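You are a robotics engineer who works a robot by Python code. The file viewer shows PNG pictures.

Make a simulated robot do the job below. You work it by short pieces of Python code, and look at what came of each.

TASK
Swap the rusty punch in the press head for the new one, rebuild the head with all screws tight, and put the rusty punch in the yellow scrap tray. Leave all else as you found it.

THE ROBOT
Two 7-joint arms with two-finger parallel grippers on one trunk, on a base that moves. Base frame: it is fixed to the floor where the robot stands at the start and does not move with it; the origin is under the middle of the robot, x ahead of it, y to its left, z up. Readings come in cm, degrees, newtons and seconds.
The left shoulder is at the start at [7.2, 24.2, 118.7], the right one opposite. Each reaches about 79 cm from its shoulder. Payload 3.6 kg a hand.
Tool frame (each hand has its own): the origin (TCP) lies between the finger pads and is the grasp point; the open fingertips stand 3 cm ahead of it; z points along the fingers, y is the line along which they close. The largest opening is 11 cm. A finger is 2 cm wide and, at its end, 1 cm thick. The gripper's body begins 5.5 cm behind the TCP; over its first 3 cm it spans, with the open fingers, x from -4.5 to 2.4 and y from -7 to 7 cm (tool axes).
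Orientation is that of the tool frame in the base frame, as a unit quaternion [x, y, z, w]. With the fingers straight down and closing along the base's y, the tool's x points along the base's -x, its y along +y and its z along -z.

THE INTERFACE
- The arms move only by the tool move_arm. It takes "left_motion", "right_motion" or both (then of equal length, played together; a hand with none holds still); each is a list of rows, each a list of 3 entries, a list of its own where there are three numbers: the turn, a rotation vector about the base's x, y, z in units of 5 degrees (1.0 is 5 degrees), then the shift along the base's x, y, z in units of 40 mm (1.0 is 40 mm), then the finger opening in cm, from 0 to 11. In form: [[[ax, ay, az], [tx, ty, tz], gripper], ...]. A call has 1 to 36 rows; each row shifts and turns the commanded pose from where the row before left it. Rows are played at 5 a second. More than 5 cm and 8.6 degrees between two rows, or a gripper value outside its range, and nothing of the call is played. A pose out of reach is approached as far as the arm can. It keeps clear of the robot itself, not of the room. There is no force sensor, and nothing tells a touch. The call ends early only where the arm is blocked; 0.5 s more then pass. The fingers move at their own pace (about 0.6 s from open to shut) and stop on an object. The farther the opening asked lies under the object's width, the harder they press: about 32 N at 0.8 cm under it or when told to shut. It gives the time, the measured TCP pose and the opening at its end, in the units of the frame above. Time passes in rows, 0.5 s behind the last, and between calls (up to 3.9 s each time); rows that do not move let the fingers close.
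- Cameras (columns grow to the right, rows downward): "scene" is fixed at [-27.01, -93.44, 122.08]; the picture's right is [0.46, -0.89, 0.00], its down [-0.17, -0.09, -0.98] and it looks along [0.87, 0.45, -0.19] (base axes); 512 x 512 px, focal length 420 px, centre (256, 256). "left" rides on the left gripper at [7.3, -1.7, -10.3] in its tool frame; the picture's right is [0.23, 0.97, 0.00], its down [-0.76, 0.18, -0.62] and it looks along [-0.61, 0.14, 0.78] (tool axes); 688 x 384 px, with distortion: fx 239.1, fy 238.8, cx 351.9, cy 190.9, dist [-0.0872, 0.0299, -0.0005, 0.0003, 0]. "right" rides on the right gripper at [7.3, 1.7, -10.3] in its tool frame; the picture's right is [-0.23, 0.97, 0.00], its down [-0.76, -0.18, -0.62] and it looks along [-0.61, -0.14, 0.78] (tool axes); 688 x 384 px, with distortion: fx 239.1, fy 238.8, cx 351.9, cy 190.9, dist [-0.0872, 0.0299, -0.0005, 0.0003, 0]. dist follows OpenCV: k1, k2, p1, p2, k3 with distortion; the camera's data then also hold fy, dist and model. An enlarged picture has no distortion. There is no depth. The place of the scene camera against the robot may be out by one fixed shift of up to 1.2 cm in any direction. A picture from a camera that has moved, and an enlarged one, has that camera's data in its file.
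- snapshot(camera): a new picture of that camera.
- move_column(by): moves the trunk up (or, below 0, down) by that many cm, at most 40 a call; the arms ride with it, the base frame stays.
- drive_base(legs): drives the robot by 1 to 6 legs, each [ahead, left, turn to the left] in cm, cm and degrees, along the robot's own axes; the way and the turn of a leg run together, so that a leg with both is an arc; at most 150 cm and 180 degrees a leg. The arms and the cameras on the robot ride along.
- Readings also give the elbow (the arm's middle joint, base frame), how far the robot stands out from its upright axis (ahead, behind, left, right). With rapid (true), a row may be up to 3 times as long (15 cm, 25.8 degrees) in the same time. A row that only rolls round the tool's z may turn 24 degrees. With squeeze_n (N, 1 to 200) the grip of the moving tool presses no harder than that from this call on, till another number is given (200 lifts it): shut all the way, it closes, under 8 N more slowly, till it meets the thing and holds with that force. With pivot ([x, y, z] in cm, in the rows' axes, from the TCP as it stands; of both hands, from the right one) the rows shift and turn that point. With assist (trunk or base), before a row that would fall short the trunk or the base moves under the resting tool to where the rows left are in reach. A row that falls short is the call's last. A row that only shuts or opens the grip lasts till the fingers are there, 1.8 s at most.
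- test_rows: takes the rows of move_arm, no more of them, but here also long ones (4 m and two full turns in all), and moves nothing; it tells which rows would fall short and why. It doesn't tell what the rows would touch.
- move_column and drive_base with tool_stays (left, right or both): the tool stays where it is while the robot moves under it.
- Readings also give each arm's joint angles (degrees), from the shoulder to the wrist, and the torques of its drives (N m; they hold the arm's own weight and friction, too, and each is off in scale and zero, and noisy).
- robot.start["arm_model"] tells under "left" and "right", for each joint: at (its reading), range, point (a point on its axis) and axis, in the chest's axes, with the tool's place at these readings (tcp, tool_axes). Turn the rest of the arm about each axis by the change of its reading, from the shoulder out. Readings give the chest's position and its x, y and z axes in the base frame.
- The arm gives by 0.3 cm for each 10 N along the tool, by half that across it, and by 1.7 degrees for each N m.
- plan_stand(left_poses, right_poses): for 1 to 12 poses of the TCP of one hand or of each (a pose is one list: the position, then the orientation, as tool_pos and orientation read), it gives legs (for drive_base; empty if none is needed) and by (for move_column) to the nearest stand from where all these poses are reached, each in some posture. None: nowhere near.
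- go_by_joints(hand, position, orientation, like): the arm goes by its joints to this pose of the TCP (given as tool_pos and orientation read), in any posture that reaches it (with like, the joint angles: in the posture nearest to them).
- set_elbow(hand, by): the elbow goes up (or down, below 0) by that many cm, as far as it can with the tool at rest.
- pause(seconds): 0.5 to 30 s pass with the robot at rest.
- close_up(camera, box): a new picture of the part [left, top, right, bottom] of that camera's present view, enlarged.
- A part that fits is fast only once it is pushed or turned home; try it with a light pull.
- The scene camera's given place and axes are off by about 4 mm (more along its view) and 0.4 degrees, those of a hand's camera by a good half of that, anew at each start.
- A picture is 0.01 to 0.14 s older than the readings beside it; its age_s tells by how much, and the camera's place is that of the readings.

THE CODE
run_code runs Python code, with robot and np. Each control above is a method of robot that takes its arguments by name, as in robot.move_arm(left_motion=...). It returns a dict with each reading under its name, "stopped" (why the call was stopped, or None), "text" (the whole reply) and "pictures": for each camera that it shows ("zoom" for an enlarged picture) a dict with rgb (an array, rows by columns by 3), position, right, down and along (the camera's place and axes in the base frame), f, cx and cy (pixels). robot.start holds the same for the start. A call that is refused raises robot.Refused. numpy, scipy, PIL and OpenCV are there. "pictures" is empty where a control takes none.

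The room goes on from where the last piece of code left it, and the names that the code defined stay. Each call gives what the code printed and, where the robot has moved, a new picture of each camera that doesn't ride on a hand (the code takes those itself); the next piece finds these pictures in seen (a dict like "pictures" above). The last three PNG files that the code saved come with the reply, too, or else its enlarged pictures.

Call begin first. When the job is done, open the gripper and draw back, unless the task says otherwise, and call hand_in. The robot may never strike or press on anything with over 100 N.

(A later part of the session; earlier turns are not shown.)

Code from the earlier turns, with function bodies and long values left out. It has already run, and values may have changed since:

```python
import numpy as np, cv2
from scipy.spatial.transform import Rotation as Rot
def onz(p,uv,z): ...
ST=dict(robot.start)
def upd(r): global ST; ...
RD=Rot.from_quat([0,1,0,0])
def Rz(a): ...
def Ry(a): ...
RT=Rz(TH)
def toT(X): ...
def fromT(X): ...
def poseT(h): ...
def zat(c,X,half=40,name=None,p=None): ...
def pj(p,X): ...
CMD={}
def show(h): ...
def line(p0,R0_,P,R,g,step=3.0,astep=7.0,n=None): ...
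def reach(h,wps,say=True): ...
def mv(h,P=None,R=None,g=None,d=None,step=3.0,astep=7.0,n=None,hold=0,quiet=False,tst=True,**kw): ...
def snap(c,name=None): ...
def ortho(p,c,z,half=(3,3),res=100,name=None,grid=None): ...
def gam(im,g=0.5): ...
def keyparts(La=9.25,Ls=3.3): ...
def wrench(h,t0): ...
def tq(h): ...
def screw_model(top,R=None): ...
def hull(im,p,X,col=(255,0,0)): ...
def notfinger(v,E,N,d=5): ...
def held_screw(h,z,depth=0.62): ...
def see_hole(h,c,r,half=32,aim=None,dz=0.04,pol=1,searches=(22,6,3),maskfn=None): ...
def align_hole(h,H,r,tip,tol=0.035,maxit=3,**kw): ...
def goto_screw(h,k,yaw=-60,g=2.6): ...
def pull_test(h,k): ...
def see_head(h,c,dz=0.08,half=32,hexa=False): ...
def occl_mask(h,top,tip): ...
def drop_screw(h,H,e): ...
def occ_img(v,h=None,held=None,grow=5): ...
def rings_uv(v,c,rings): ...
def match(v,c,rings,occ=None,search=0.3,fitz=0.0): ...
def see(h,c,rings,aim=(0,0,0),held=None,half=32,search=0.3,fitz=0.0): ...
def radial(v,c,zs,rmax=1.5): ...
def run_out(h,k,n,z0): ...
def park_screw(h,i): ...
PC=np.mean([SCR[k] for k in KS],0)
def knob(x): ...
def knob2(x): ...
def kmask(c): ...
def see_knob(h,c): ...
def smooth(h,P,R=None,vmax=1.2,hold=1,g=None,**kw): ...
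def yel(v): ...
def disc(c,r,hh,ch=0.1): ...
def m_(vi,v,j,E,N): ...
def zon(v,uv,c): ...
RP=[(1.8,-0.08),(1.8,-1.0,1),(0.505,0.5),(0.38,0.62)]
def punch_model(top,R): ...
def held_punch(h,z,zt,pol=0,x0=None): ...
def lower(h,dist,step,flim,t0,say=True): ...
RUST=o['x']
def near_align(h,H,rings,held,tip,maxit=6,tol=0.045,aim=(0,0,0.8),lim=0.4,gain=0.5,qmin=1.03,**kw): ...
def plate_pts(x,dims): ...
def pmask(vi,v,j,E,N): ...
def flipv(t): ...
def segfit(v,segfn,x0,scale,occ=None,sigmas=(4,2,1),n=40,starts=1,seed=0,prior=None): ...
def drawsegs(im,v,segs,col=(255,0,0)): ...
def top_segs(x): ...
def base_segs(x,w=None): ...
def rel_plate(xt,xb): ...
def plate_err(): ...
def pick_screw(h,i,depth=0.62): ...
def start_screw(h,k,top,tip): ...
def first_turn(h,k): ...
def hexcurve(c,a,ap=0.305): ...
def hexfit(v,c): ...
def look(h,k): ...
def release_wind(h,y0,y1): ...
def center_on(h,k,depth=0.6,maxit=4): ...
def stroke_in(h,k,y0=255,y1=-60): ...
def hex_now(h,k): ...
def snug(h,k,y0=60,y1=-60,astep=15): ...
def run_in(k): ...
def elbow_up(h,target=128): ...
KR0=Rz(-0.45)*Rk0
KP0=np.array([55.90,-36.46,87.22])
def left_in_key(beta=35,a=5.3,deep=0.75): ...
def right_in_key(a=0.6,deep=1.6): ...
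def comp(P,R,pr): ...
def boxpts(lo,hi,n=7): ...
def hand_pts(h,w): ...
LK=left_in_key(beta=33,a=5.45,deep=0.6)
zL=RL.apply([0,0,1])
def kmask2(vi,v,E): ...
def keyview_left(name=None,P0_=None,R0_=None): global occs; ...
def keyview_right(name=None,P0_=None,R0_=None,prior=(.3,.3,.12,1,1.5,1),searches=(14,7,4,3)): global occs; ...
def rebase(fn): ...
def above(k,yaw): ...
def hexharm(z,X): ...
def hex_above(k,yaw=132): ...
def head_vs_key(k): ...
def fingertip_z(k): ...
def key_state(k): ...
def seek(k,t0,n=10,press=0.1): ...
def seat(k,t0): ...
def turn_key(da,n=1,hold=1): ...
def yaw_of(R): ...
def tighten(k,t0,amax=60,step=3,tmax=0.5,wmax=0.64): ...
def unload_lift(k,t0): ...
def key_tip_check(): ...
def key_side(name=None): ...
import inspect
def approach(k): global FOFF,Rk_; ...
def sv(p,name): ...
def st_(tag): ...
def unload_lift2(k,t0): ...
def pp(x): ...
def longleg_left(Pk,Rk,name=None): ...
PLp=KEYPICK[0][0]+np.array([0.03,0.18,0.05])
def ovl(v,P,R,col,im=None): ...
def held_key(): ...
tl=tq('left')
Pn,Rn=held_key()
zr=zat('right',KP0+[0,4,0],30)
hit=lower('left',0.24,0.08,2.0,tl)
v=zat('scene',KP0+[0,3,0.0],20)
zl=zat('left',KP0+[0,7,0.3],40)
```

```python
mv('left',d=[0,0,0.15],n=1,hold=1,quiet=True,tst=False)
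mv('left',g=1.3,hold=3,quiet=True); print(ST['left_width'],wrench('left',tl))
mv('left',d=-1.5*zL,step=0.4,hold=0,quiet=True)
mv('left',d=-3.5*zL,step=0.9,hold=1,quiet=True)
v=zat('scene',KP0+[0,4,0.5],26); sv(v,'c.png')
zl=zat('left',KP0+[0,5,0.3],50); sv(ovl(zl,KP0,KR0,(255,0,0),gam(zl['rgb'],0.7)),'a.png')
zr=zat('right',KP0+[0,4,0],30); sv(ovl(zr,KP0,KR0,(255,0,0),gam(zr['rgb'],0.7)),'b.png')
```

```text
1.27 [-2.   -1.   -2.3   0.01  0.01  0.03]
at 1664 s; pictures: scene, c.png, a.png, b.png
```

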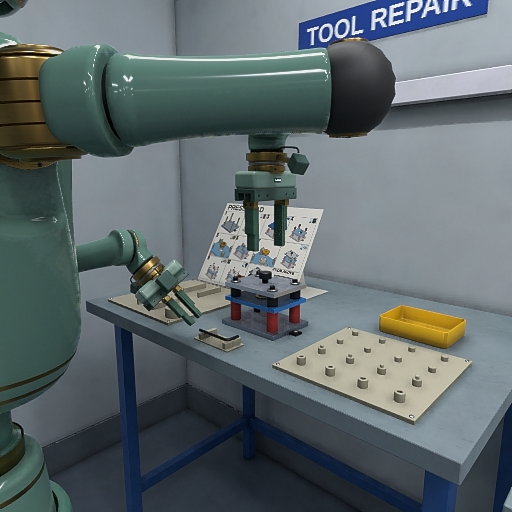

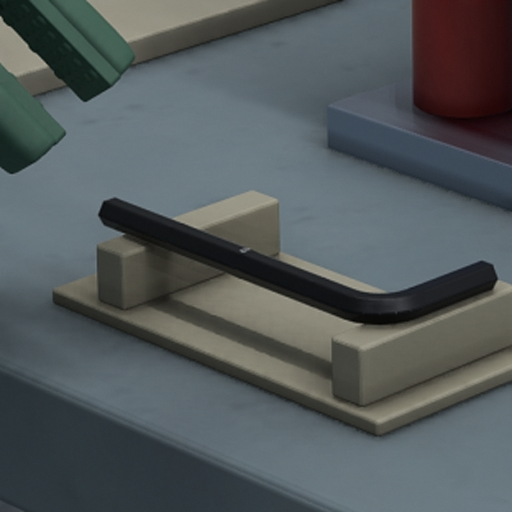

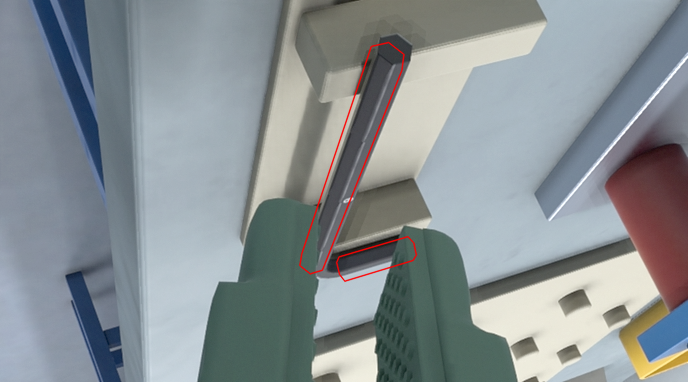

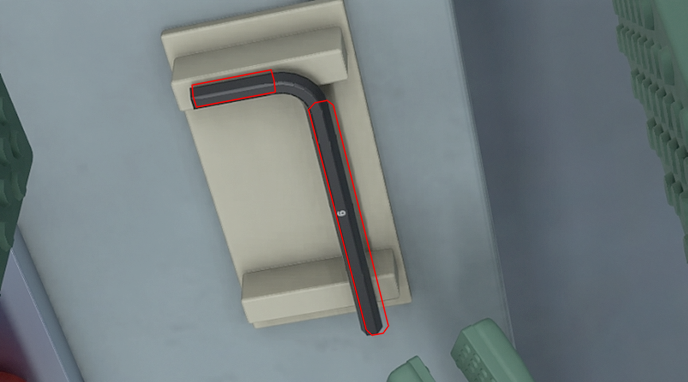

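```python
mv('left',d=[0,2,8],step=2,quiet=True)
mv('left',[54,-20,110],Rz(-100)*RD,quiet=True)
mv('left',[46,0,114],RD,g=5.2,step=3,astep=7)
mv('right',[66,-60,112],Rz(0)*RD*Rot.from_rotvec([0,0,0]),g=6,hold=1)
pr=snap('right'); sv(pr,'a.png')
v=zat('scene',[95,-63,87],56,'b.png')
print(ST['stands out'], robot.start['arm_model']['right'])
```

```text
left cmd [ 46.   0. 114.] rpy [0. 0. 0.] dev [-0.29  0.23  0.11] [-0.   0.1  0.4] w 5.22 q [97, 67, -84, 131, 137, -118, 105]
right cmd [ 66. -60. 112.] rpy [0. 0. 0.] dev [-0.03 -0.04  0.04] [0.  0.  0.1] w 6.01 q [104, 47, -101, 78, 131, -106, 63]
[59.9, 31.7, 58.1, 52.0] {'at': [33.48, 140.68, -21.74, 135.22, 155.04, -80.87, 38.52], 'range': [[-66.0, 170.0], [-23.0, 147.0], [-147.0, 147.0], [2.0, 144.0], [-164.0, 164.0], [-164.0, 164.0], [-172.0, 172.0]], 'point': [[1.95, -17.35, 0.02], [1.95, -24.15, 0.03], [-2.05, -30.08, 6.06], [-8.74, -44.75, 21.08], [0.92, -44.36, 20.9], [19.33, -39.5, 16.31], [20.13, -39.51, 10.86]], 'axis': [[0.0, -1.0, 0.0002], [-0.8339, -0.0001, -0.552], [-0.427, -0.6335, 0.6452], [-0.0161, 0.7188, 0.6951], [0.9399, 0.2479, -0.2346], [0.6073, -0.6776, -0.4147], [0.1462, -0.0017, -0.9893]], 'slides': [False, False, False, False, False, False, False], 'tcp': [22.1, -39.54, -2.49], 'tool_axes': [[-0.9893, -0.0014, -0.1462], [-0.0011, 1.0, -0.0019], [0.1462, -0.0017, -0.9893]]}
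at 1674 s; pictures: scene, a.png, b.png
```

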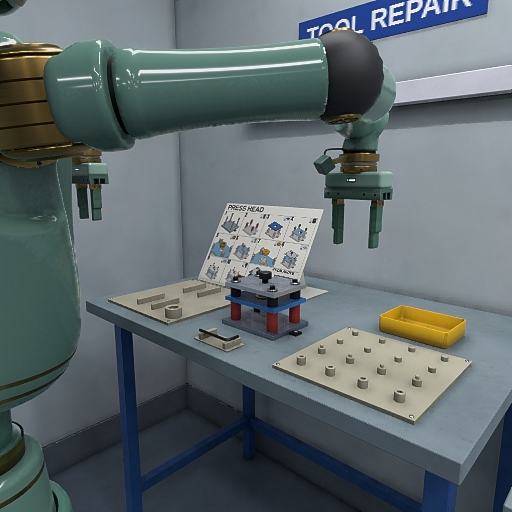

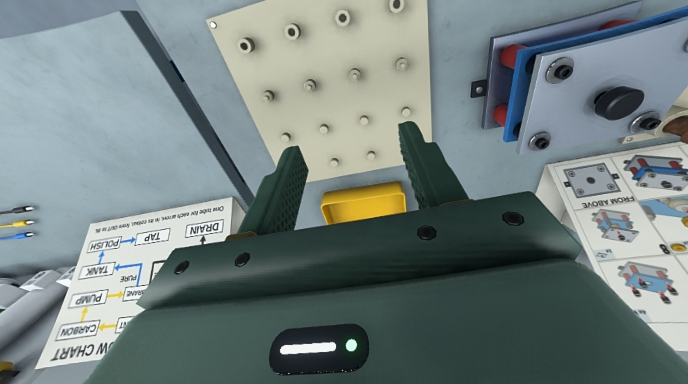

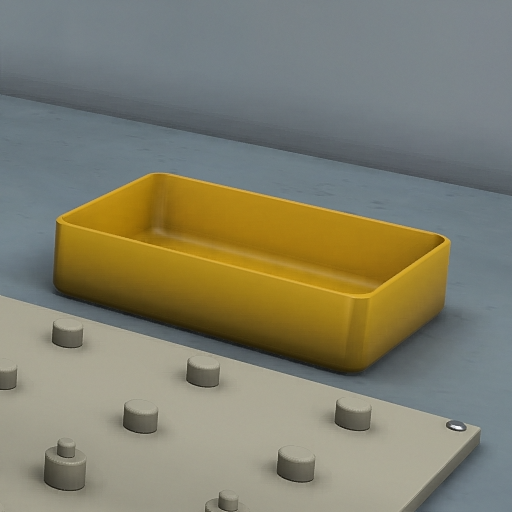

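```python
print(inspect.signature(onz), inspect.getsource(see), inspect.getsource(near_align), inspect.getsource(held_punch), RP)
for uv in [(49,290),(360,377),(448,306)]: print('bottom',onz(v,uv,85.0).round(1))
for zz in (88,88.5,89):
    print(zz,[onz(v,uv,zz).round(1).tolist() for uv in [(51,221),(364,299),(457,238),(154,170)]])
print(toT(ST['chest position']),ST['robot x, y, heading'])
```

```text
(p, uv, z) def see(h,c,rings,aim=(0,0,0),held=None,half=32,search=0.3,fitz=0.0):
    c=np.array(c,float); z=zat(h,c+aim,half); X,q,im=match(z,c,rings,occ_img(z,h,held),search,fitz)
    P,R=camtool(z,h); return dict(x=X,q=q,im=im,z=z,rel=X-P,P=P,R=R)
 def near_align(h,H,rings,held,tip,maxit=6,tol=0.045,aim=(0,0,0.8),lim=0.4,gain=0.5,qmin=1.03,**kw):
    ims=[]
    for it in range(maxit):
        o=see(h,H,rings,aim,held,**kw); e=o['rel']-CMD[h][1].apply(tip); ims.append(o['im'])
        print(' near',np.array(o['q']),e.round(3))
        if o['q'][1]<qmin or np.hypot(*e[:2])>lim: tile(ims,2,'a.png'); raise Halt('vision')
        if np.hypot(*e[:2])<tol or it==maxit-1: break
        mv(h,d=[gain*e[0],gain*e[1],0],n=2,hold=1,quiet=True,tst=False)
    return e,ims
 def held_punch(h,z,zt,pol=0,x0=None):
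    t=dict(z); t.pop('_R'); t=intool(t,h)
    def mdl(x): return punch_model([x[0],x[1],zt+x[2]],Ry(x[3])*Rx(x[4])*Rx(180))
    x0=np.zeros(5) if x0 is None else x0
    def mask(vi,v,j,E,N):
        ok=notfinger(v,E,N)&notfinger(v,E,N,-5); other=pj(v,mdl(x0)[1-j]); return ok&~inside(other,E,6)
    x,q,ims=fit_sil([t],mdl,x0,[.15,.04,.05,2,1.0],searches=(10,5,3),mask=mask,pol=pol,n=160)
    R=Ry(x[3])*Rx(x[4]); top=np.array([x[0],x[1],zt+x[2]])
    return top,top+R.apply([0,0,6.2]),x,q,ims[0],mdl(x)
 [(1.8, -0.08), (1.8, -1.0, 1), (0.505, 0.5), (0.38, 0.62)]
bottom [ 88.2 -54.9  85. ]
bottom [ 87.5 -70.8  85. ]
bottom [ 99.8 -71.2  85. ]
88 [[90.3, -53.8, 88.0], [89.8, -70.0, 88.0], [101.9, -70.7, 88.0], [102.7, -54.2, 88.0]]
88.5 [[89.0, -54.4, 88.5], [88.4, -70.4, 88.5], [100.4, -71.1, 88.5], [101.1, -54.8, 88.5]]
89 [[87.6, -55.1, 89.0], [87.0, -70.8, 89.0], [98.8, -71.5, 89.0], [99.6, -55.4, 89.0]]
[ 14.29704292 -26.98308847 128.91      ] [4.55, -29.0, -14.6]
at 1674 s; pictures: none, as the robot has not moved
```

```python
TRAY=np.array([94,-63,85.3])
mv('right',[52,-54,114],RD,quiet=True)
rebase(lambda:robot.drive_base(legs=[[0,0,25],[9.9,-2.0,0]]))
print(pp(CMD['right'][0]),pp(CMD['left'][0]),toT(ST['left_elbow']),toT(ST['right_elbow']))
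A=40; B=45
Rpk=Ry(-A)*RD; print(Rpk.as_matrix().round(2))
Rpl=Rz(-10)*Ry(-B)*Rz(180)*RD; print(Rpl.as_matrix().round(2))
HC=RUST-[0,0,0.5]
Ppk=HC-2.2*Rpk.apply([0,0,1])
p,R=CMD['right']
w=line(p,R,Ppk+[-4,0,14],Rpk,5.2,3,7,None)+line(Ppk+[-4,0,14],Rpk,Ppk,Rpk,5.2,3,7,None)
print('pick',reach('right',w))
print(robot.plan_stand(right_poses=[list(fromT(Ppk))+list((RT*Rpk).as_quat()), list(fromT(np.array([90.8,-62.7,88.7])))+list((RT*Rpl).as_quat())])['text'])
```

```text
[14.6, -29.33, 10.9] [45.5, 32.8, 58.1, 56.6] [ 23.71694483 -23.44958482 128.84      ]
anchor left [ 0.    0.12 -0.05] [-0.02  0.08 -0.  ] sd [0.03 0.07 0.07]
anchor right [ 0.06  0.03 -0.05] [ 0.17 -0.03  0.08] sd [0.09 0.06 0.07]
[69.4, -31.786, 113.966] [40.736, 14.599, 114.089] [ 16.85810165  30.53952863 129.91      ] [ 62.76375351 -60.01847504 133.89      ]
[[-0.77  0.    0.64]
 [ 0.    1.    0.  ]
 [-0.64  0.   -0.77]]
[[ 0.7  -0.17  0.7 ]
 [-0.12 -0.98 -0.12]
 [ 0.71 -0.   -0.71]]
pick True
legs: []
by: -10.0
at 1685 s; pictures: scene
```

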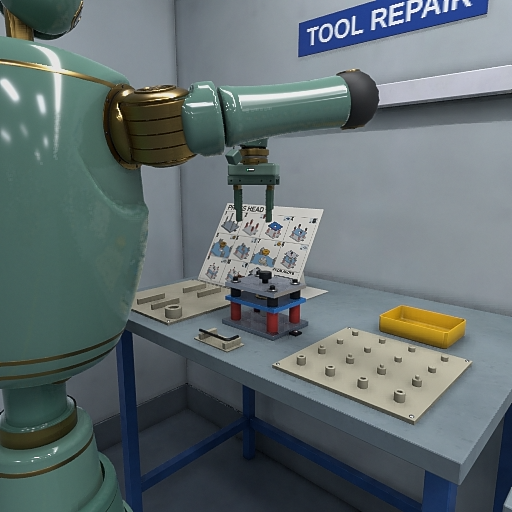

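```python
Ppl=np.array([91.0,-62.7,88.7])
def chain(pts,g,step=4,astep=14):
    p,R=CMD['right']; w=[]
    for P,Q in pts: w+=line(p,R,np.array(P,float),Q,g,step,astep,None); p,R=np.array(P,float),Q
    return w
pts=[(Ppk+[-4,0,14],Rpk),(Ppk,Rpk),(Ppk+[0,0,10],Rpk),([74,-20,114],Rz(30)*RD),([74,-40,114],Rz(100)*RD),([76,-58,110],Rz(170)*RD),(Ppl+[0,0,12],Rpl),(Ppl,Rpl)]
w=chain(pts,5.2); print(len(w),reach('right',w))
mv('right',[79,-13,108],Ry(-12)*RD,g=5.2,hold=1)
o=see('right',RUST,RP,half=44,search=0.6); print(o['x'],o['q'],o['x']-RUST); sv(o['im'],'a.png')
sv(snap('right'),'b.png')
```

```text
36 True
right cmd [ 79. -13. 108.] rpy [ -0. -12.  -0.] dev [-0.09 -0.06 -0.2 ] [-0.2 -0.2  0.3] w 5.21 q [101, 23, -105, 79, 114, -92, 109]
[ 84.25751169 -12.27743591  91.85      ] (np.float64(1.77), np.float64(2.29)) [-0.03378476  0.00300698  0.        ]
at 1687 s; pictures: scene, a.png, b.png
```

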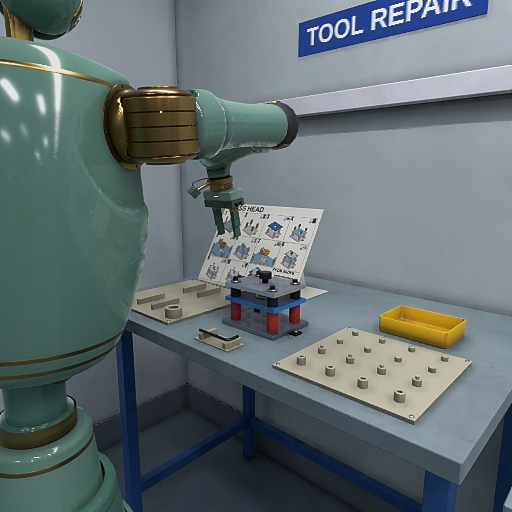

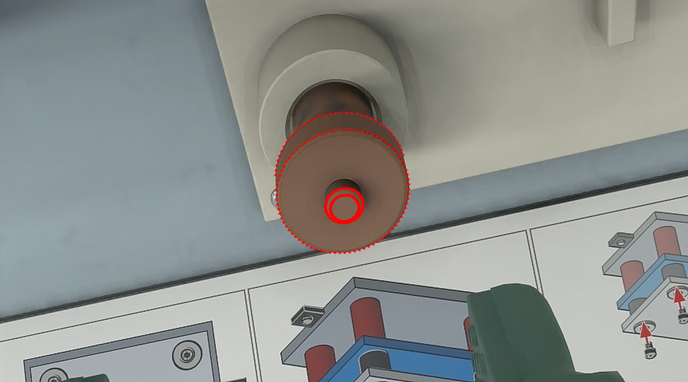

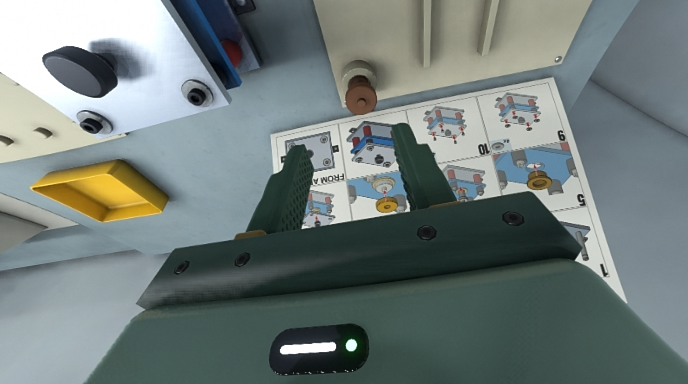

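```python
Ppk=HC-1.9*Rpk.apply([0,0,1])
mv('right',Ppk+[-3,0,8],Rpk,step=2,astep=5,hold=1,quiet=True)
mv('right',Ppk+[-1.5,0,3],step=1.2,hold=1)
o=see('right',RUST,RP,half=44,search=0.5); print(o['x']-RUST,o['q'],o['rel']); sv(o['im'],'a.png')
zat('scene',RUST+[-5,0,4],50,'b.png'); sv(snap('right'),'c.png')
```

```text
right cmd [ 81.57 -12.28  95.81] rpy [  0. -40.  -0.] dev [ 0.02 -0.16 -0.15] [-0.2  0.4 -0. ] w 5.21 q [89, 17, -118, 80, 69, -80, 132]
[ 0.26871715 -0.09459359  0.        ] (np.float64(1.33), np.float64(1.49)) [ 3.20488284 -0.03415424 -3.87744678]
at 1690 s; pictures: scene, a.png, b.png, c.png
```

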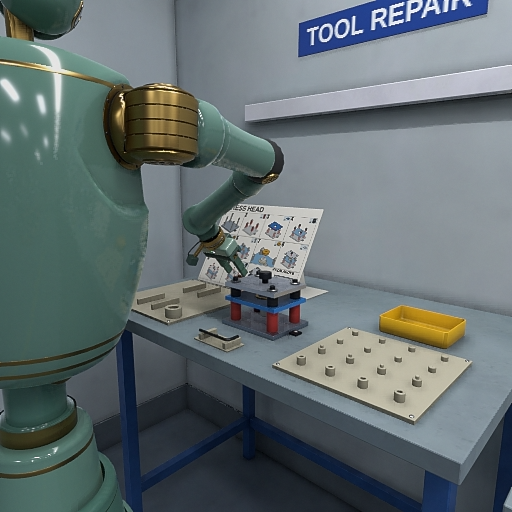

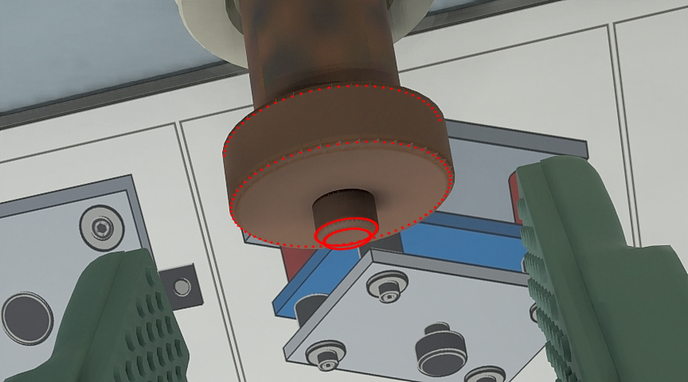

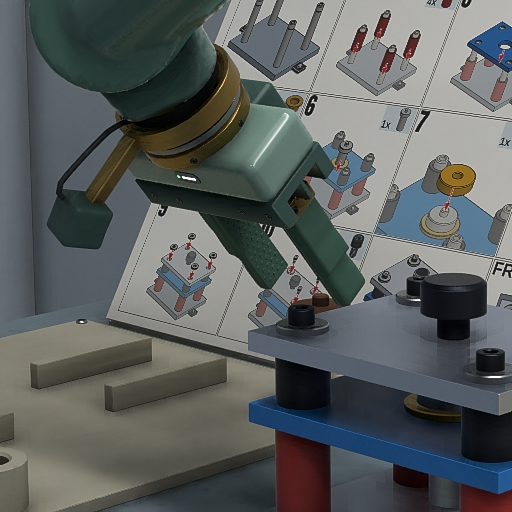

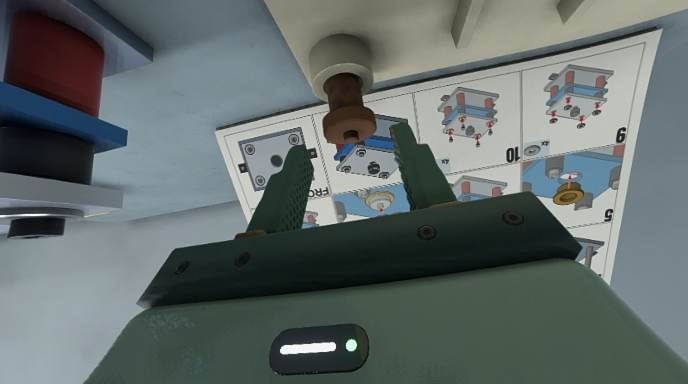

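```python
mv('right',Ppk+[0.05,0,0.05],step=0.8,hold=1)
o=see('right',RUST,RP,half=44,search=0.5); print(o['x']-RUST,o['q'],o['rel']); sv(o['im'],'a.png')
assert abs(o['rel'][1])<0.25
t0=tq('right')
mv('right',g=4.2,hold=1,quiet=True); mv('right',g=0,hold=3,squeeze_n=30,quiet=True)
print(ST['right_width'],wrench('right',t0))
assert 3.2<ST['right_width']<3.8
for i in range(3):
    mv('right',d=[0,0,0.5],step=0.4,hold=0,quiet=True,tst=False); w=wrench('right',t0); print(w[:3],ST['right_width'])
    assert w[2]<10
sv(snap('right'),'c.png'); zat('right',RUST+[0,0,-2],70,'b.png');
```

```text
right cmd [ 83.12 -12.28  92.86] rpy [  0. -40.  -0.] dev [-0.07 -0.08 -0.15] [-0.2  0.4 -0. ] w 5.21 q [85, 15, -118, 72, 66, -74, 129]
[ 0.04549404 -0.00621027  0.        ] (np.float64(1.69), np.float64(1.78)) [ 1.43897785 -0.01885412 -0.86806913]
3.53 [ 0.9   4.5  -1.2  -0.67 -0.22 -0.54]
[2.  3.8 0.3] 3.53
[2.5 2.9 0.7] 3.53
[1.  3.  0.4] 3.53
at 1696 s; pictures: scene, a.png, c.png, b.png
```

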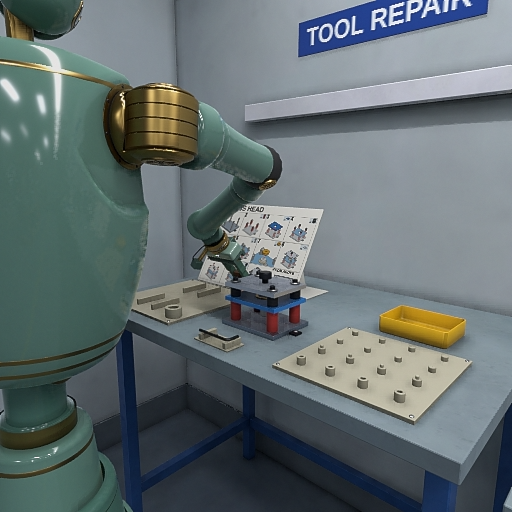

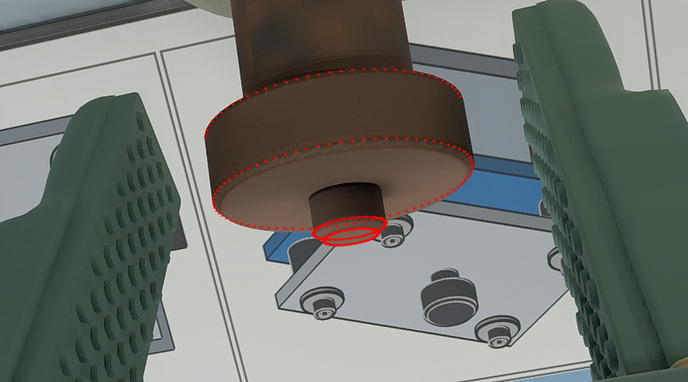

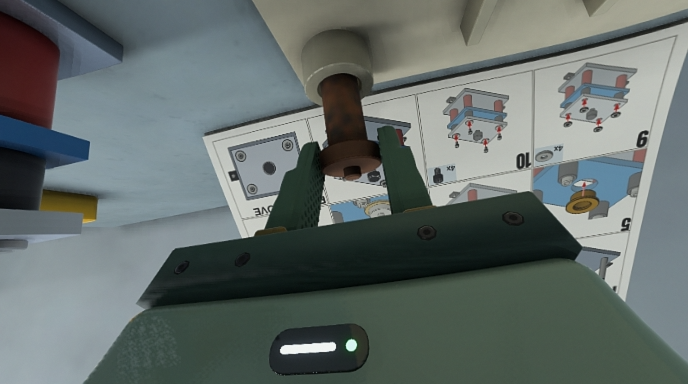

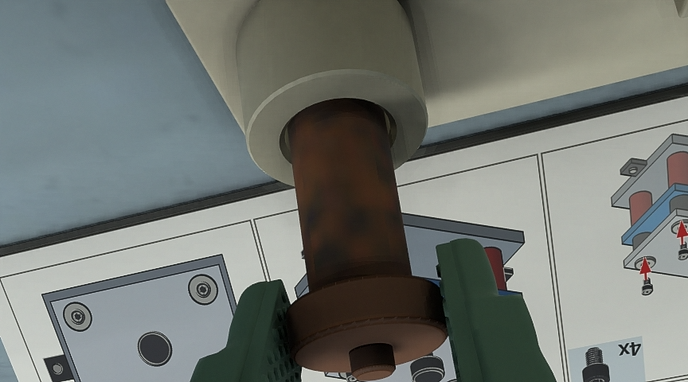

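```python
mv('right',d=[0,0,3],step=0.6,quiet=True,squeeze_n=200)
smooth('right',[78,-13,110],Ry(-25)*RD,vmax=2.0); print(ST['right_width'])
smooth('right',[74,-24,114],Rz(35)*RD,vmax=2.0)
smooth('right',[74,-42,114],Rz(100)*RD,vmax=2.0); print(ST['right_width'])
zat('scene',CMD['right'][0]+[0,0,-3],36,'b.png')
smooth('right',[78,-58,110],Rz(170)*RD,vmax=2.0); show('right')
pr=snap('right'); sv(pr,'a.png')
```

```text
3.53
3.53
right cmd [ 78. -58. 110.] rpy [  0.   0. 170.] dev [ 0.02 -0.15  0.01] [-0.1  0.2 -0.3] w 3.53 q [90, 90, -85, 97, 126, -111, -101]
at 1709 s; pictures: scene, b.png, a.png
```

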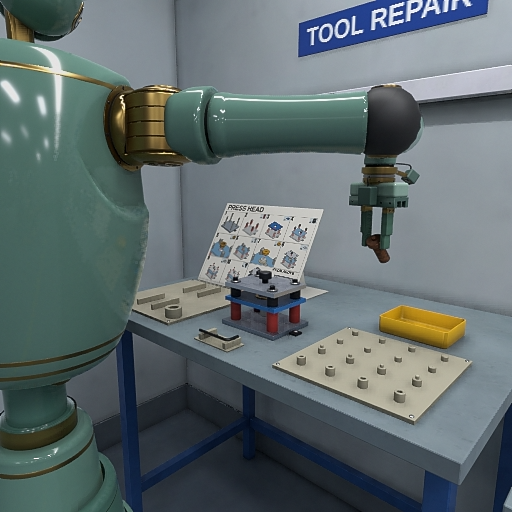

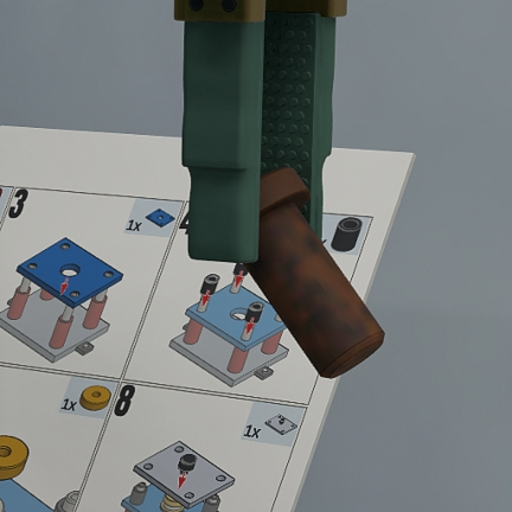

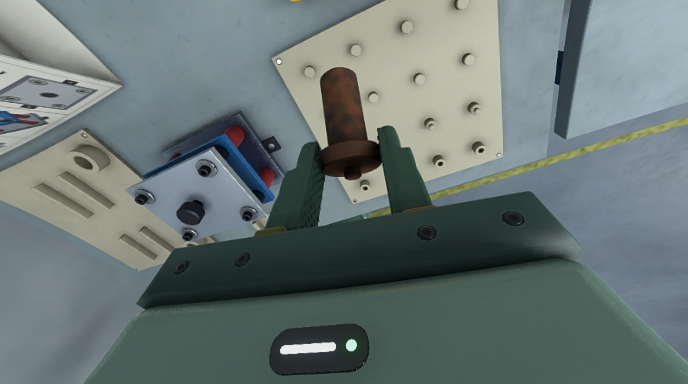

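```python
hc_t=np.array([0,0,1.9]); ax_t=np.array([np.sin(np.radians(A)),0,np.cos(np.radians(A))])
Hpl=np.array([91.9,-62.6,87.1])
Ppl=Hpl-Rpl.apply(hc_t); print(Ppl,Rpl.apply(ax_t),Hpl+5.7*Rpl.apply(ax_t))
smooth('right',Ppl+[0,0,11],Rpl,vmax=1.6); show('right')
pr=snap('right'); sv(pr,'a.png')
zr=zat('right',TRAY,130,p=pr); 
o_=ortho(zr,TRAY,88.7,(10,12),28,name='b.png',grid=2)
zat('scene',TRAY+[0,0,8],70,'c.png');
```

```text
[ 90.57690794 -62.36670317  88.44350288] [ 0.98106026 -0.17298739 -0.08715574] [ 97.49204349 -63.58602815  86.60321227]
right cmd [ 90.58 -62.37  99.44] rpy [ -0.  45. 170.] dev [ 0.    0.03 -0.1 ] [0.  0.2 0.3] w 3.53 q [76, 85, -100, 89, 49, -41, -95]
at 1713 s; pictures: scene, a.png, b.png, c.png
```

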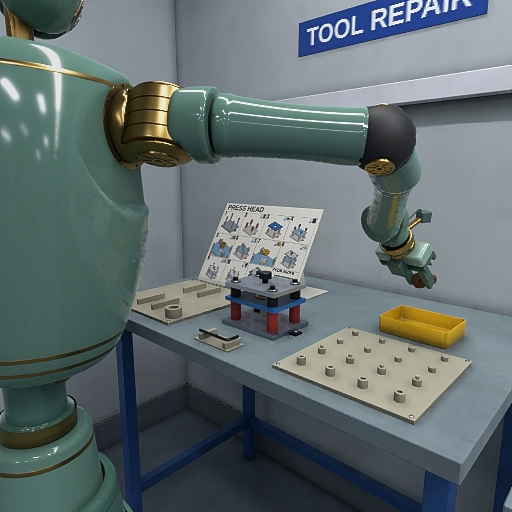

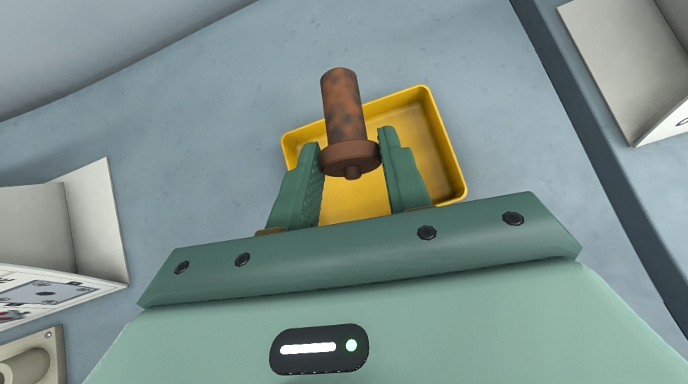

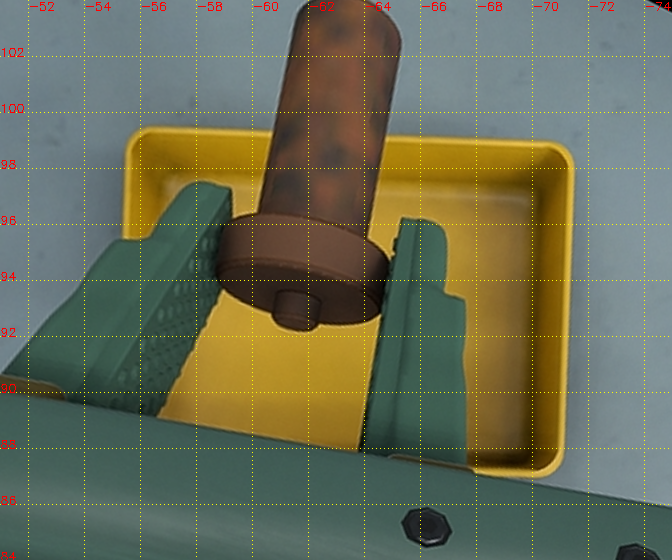

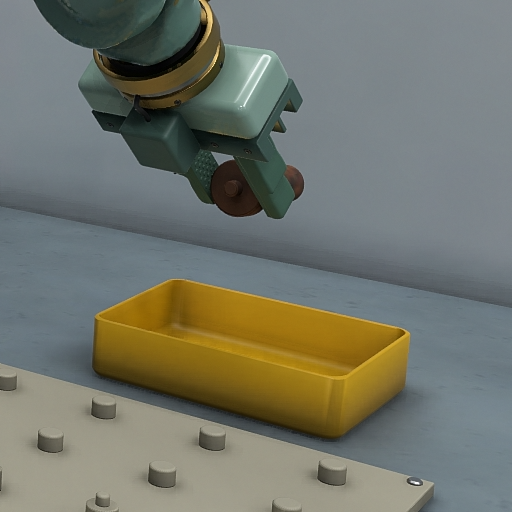

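```python
Rpl=Rz(-10)*Ry(-42)*Rz(180)*RD
Hpl=np.array([91.7,-62.8,87.2]); Ppl=Hpl-Rpl.apply(hc_t)
smooth('right',Ppl+[0,0,4.2],Rpl,vmax=1.2); 
mv('right',Ppl+[0,0,1.6],step=0.7,hold=1); 
pr=snap('right'); zr=zat('right',TRAY,130,p=pr); sv(zr,'a.png')
zat('scene',TRAY+[-3,0,4],50,'c.png');
```

```text
right cmd [ 90.45 -62.58  90.21] rpy [ -0.  42. 170.] dev [0.14 0.01 0.01] [ 0.2 -0.1  0.2] w 3.53 q [65, 75, -102, 75, 39, -30, -86]
at 1717 s; pictures: scene, a.png, c.png
```

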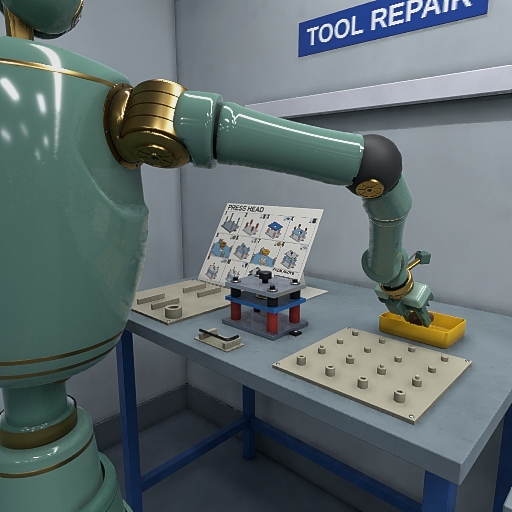

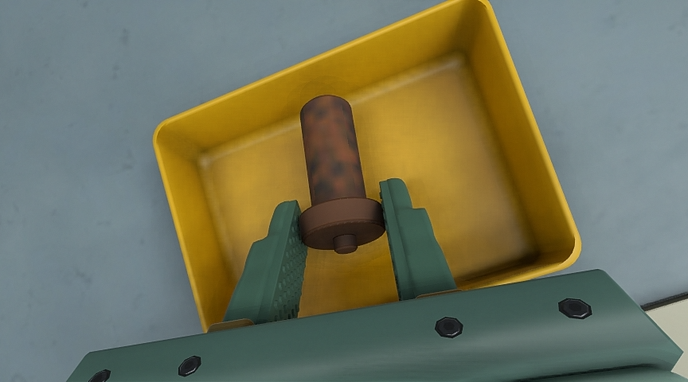

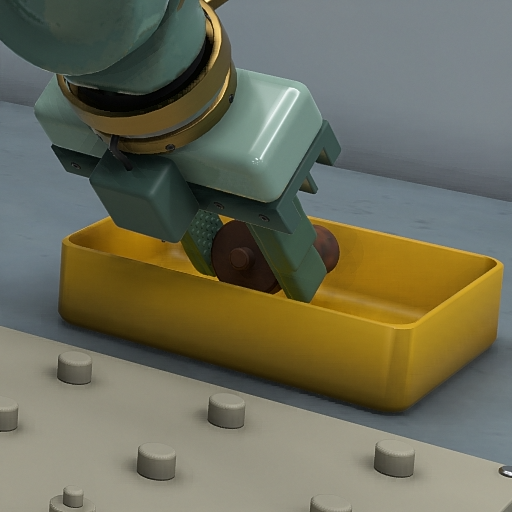

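```python
mv('right',d=[0,0,-0.4],step=0.3,hold=1,quiet=True,tst=False); t0=tq('right')
hit=lower('right',1.8,0.2,2.0,t0); print(hit,ST['right_width'])
pr=snap('right'); zr=zat('right',TRAY,130,p=pr); sv(zr,'a.png')
zat('scene',TRAY+[-3,0,3],44,'c.png');
```

```text
z 89.61 [-0.2  -0.3   2.8   0.16  0.65  0.15] [0.03 0.15 0.09]
  z 89.41 [-0.5   0.5   2.4  -0.08  0.47 -0.07] [ 0.04 -0.07  0.09]
  z 89.21 [-2.1  -0.6   4.    0.21  0.44  0.16] [ 0.14 -0.1   0.04]
  z 89.01 [-0.7  -0.3   2.3   0.12  0.38  0.07] [-0.1  -0.11  0.05]
  z 88.81 [-0.3  -0.5   3.3   0.11  0.88  0.07] [ 0.   -0.13 -0.15]
  z 88.61 [ 5.4  -1.1  -4.5   0.13  1.56 -0.03] [0.04 0.01 0.09]
True 3.53
at 1721 s; pictures: scene, a.png, c.png
```

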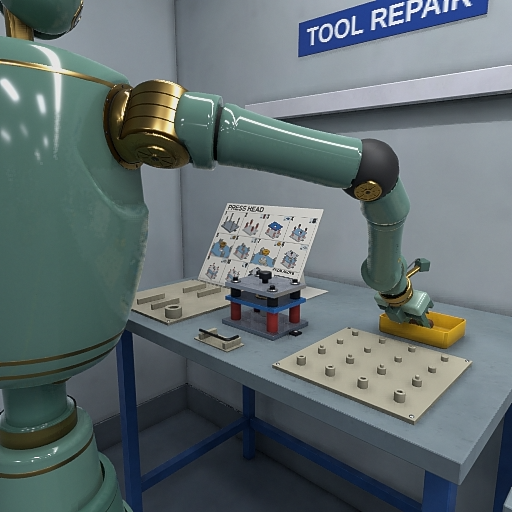

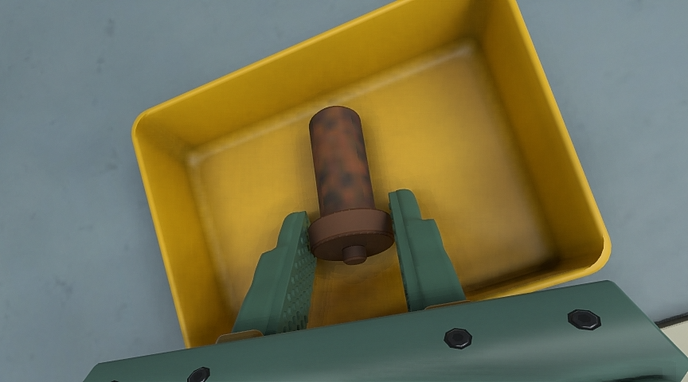

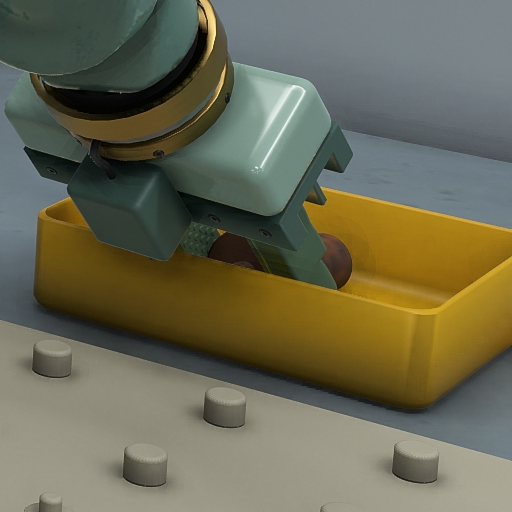

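```python
mv('right',d=[0,0,0.1],hold=1,quiet=True,tst=False)
mv('right',g=4.2,hold=3,quiet=True); mv('right',g=5.4,hold=3,quiet=True); print(ST['right_width'])
mv('right',d=[0,0,2],step=0.5,quiet=True); mv('right',d=[-1,0,7],step=1.5,hold=1)
upd(robot.pause(seconds=2))
pr=snap('right'); zr=zat('right',TRAY,110,p=pr); sv(zr,'a.png')
zat('scene',TRAY+[0,0,3],56,'c.png');
```

```text
5.44
right cmd [ 89.45 -62.58  97.71] rpy [ -0.  42. 170.] dev [-0.04 -0.03 -0.02] [-0.5  0.1  0.3] w 5.44 q [78, 85, -104, 88, 52, -40, -96]
at 1729 s; pictures: scene, a.png, c.png
```

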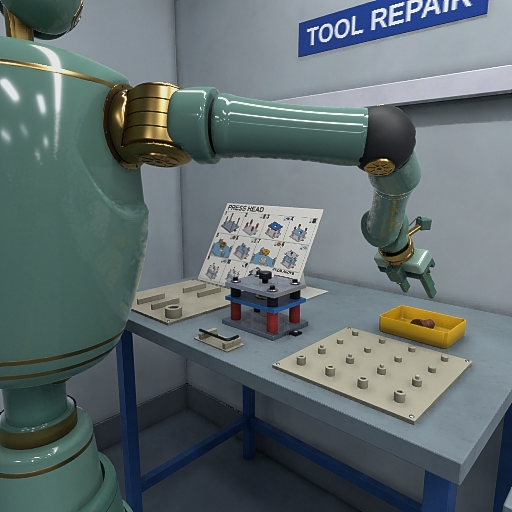

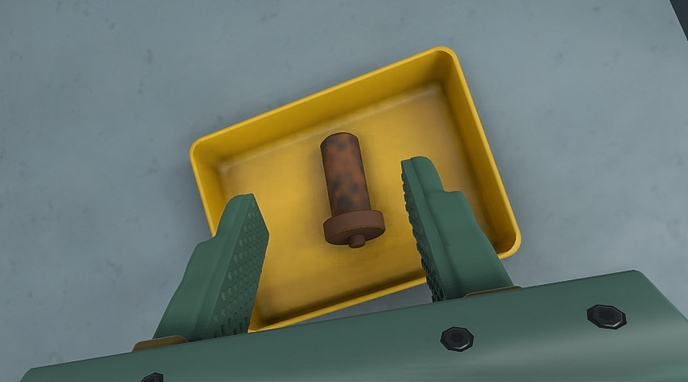

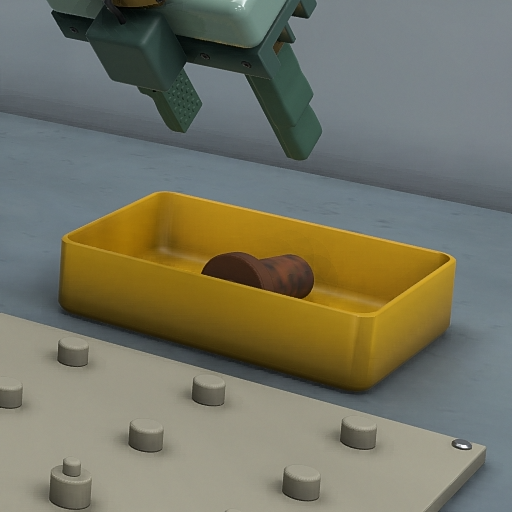

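```python
smooth('right',[76,-56,112],Rz(170)*RD,vmax=2.5)
mv('right',[70,-44,114],Rz(85)*RD,g=9,quiet=True)
mv('right',[70,-32,113],RD,hold=1,quiet=True)
pr=snap('right'); zr=zat('right',[PC[0],PC[1],95],100,p=pr); sv(gam(zr['rgb'],0.8),'a.png')
zat('scene',[PC[0],PC[1],91.5],52,'b.png')
s0=robot.start['pictures']['scene']['rgb']; s1=snap('scene')['rgb']
cr=lambda s: cv2.resize(np.ascontiguousarray(s[190:440,80:500]),None,fx=2,fy=2,interpolation=cv2.INTER_CUBIC)
sv(np.vstack([cr(s0),cr(s1)]),'c.png')
```

```text
at 1738 s; pictures: scene, a.png, b.png, c.png
```

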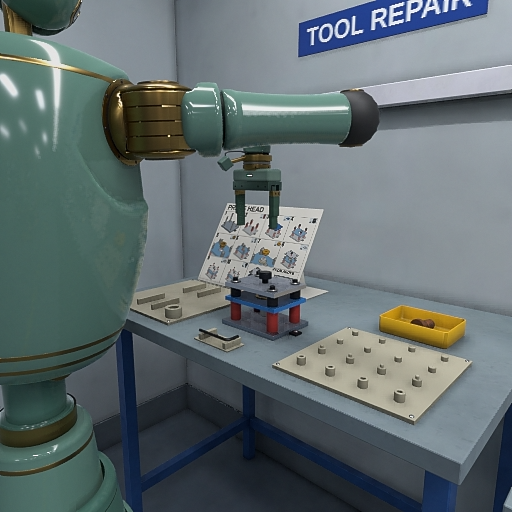

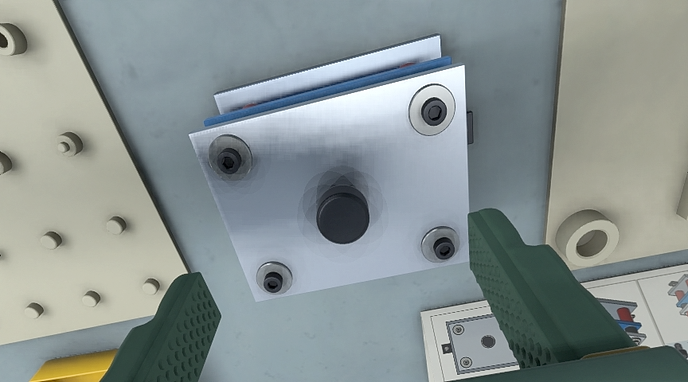

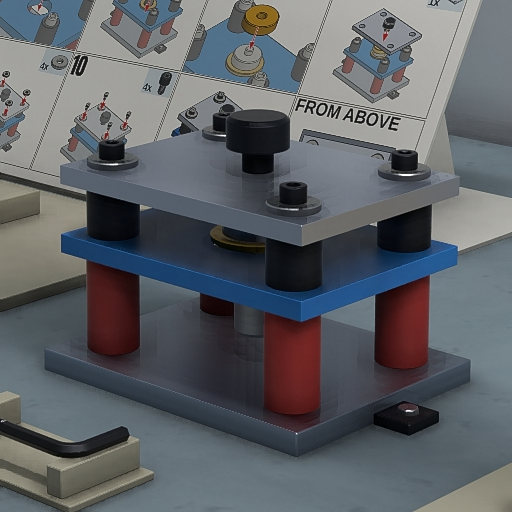

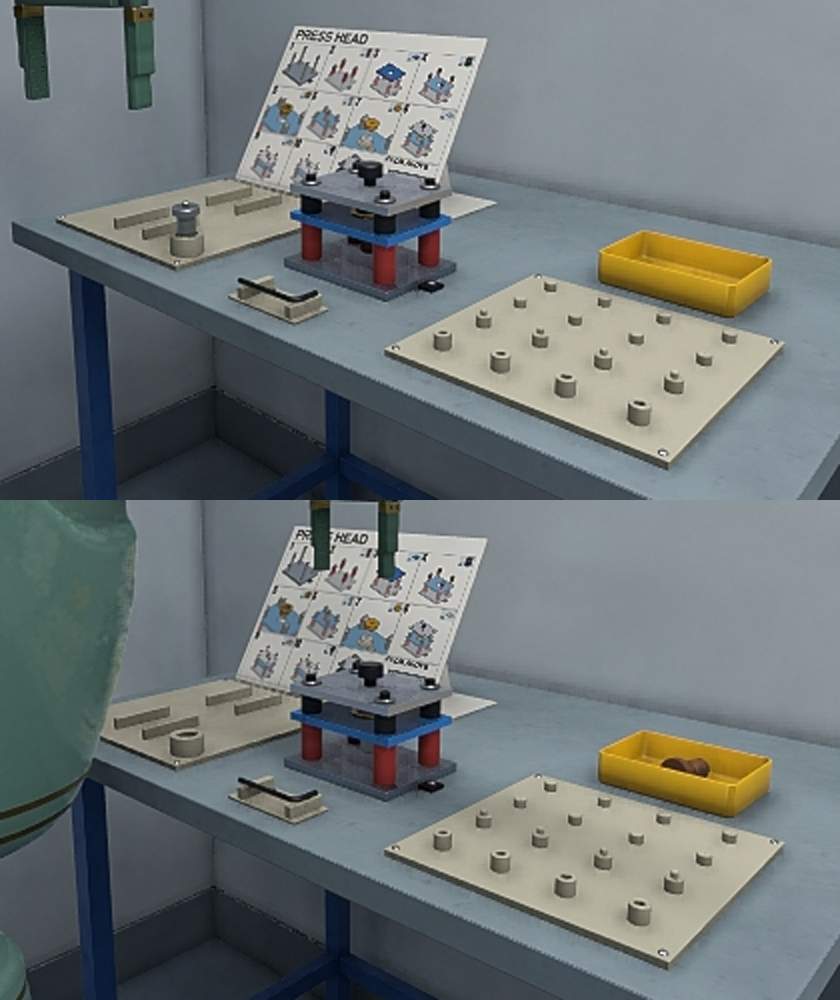

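```python
mv('right',[60,-38,116],RD,g=9,quiet=True)
mv('left',g=9,hold=2,quiet=True)
r=upd(robot.drive_base(legs=[[-18,0,0]])); print(r['text'].split('clock')[0],r['stopped'],ST['robot x, y, heading'])
upd(robot.pause(seconds=3))
print(poseT('left')[0],poseT('right')[0],ST['left_width'],ST['right_width'])
zat('scene',[PC[0],PC[1],91.5],52,'a.png'); zat('scene',TRAY+[0,0,3],56,'b.png');
```

```text
None [-3.19, -32.48, 10.5]
[ 24.49746235   6.79314642 114.04      ] [ 43.9668795  -45.56038637 115.69      ] 9.02 9.03
at 1745 s; pictures: scene, a.png, b.png
```

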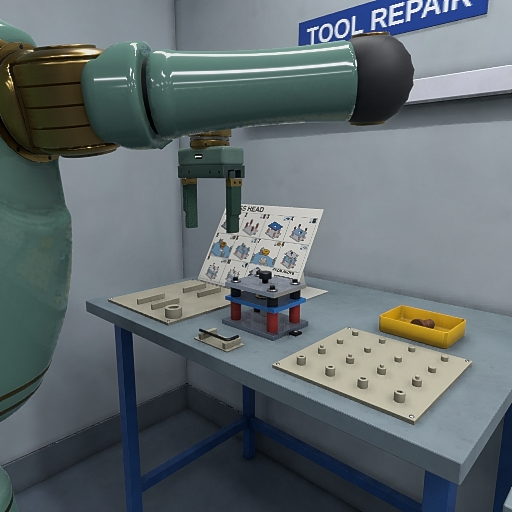

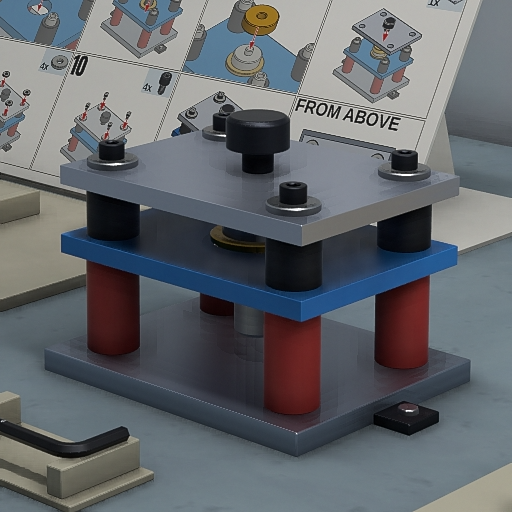

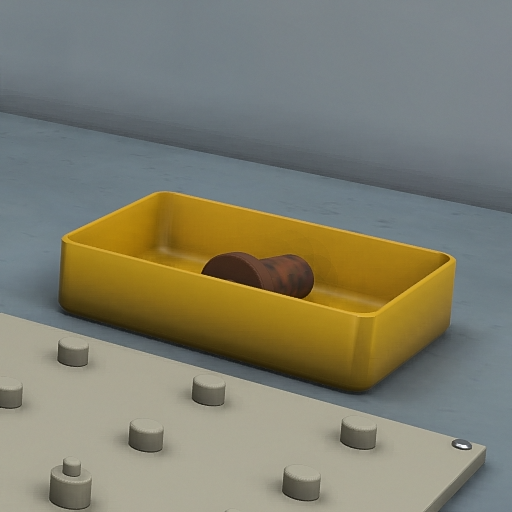

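Request:
hand_in()

```text
Handed in.
```

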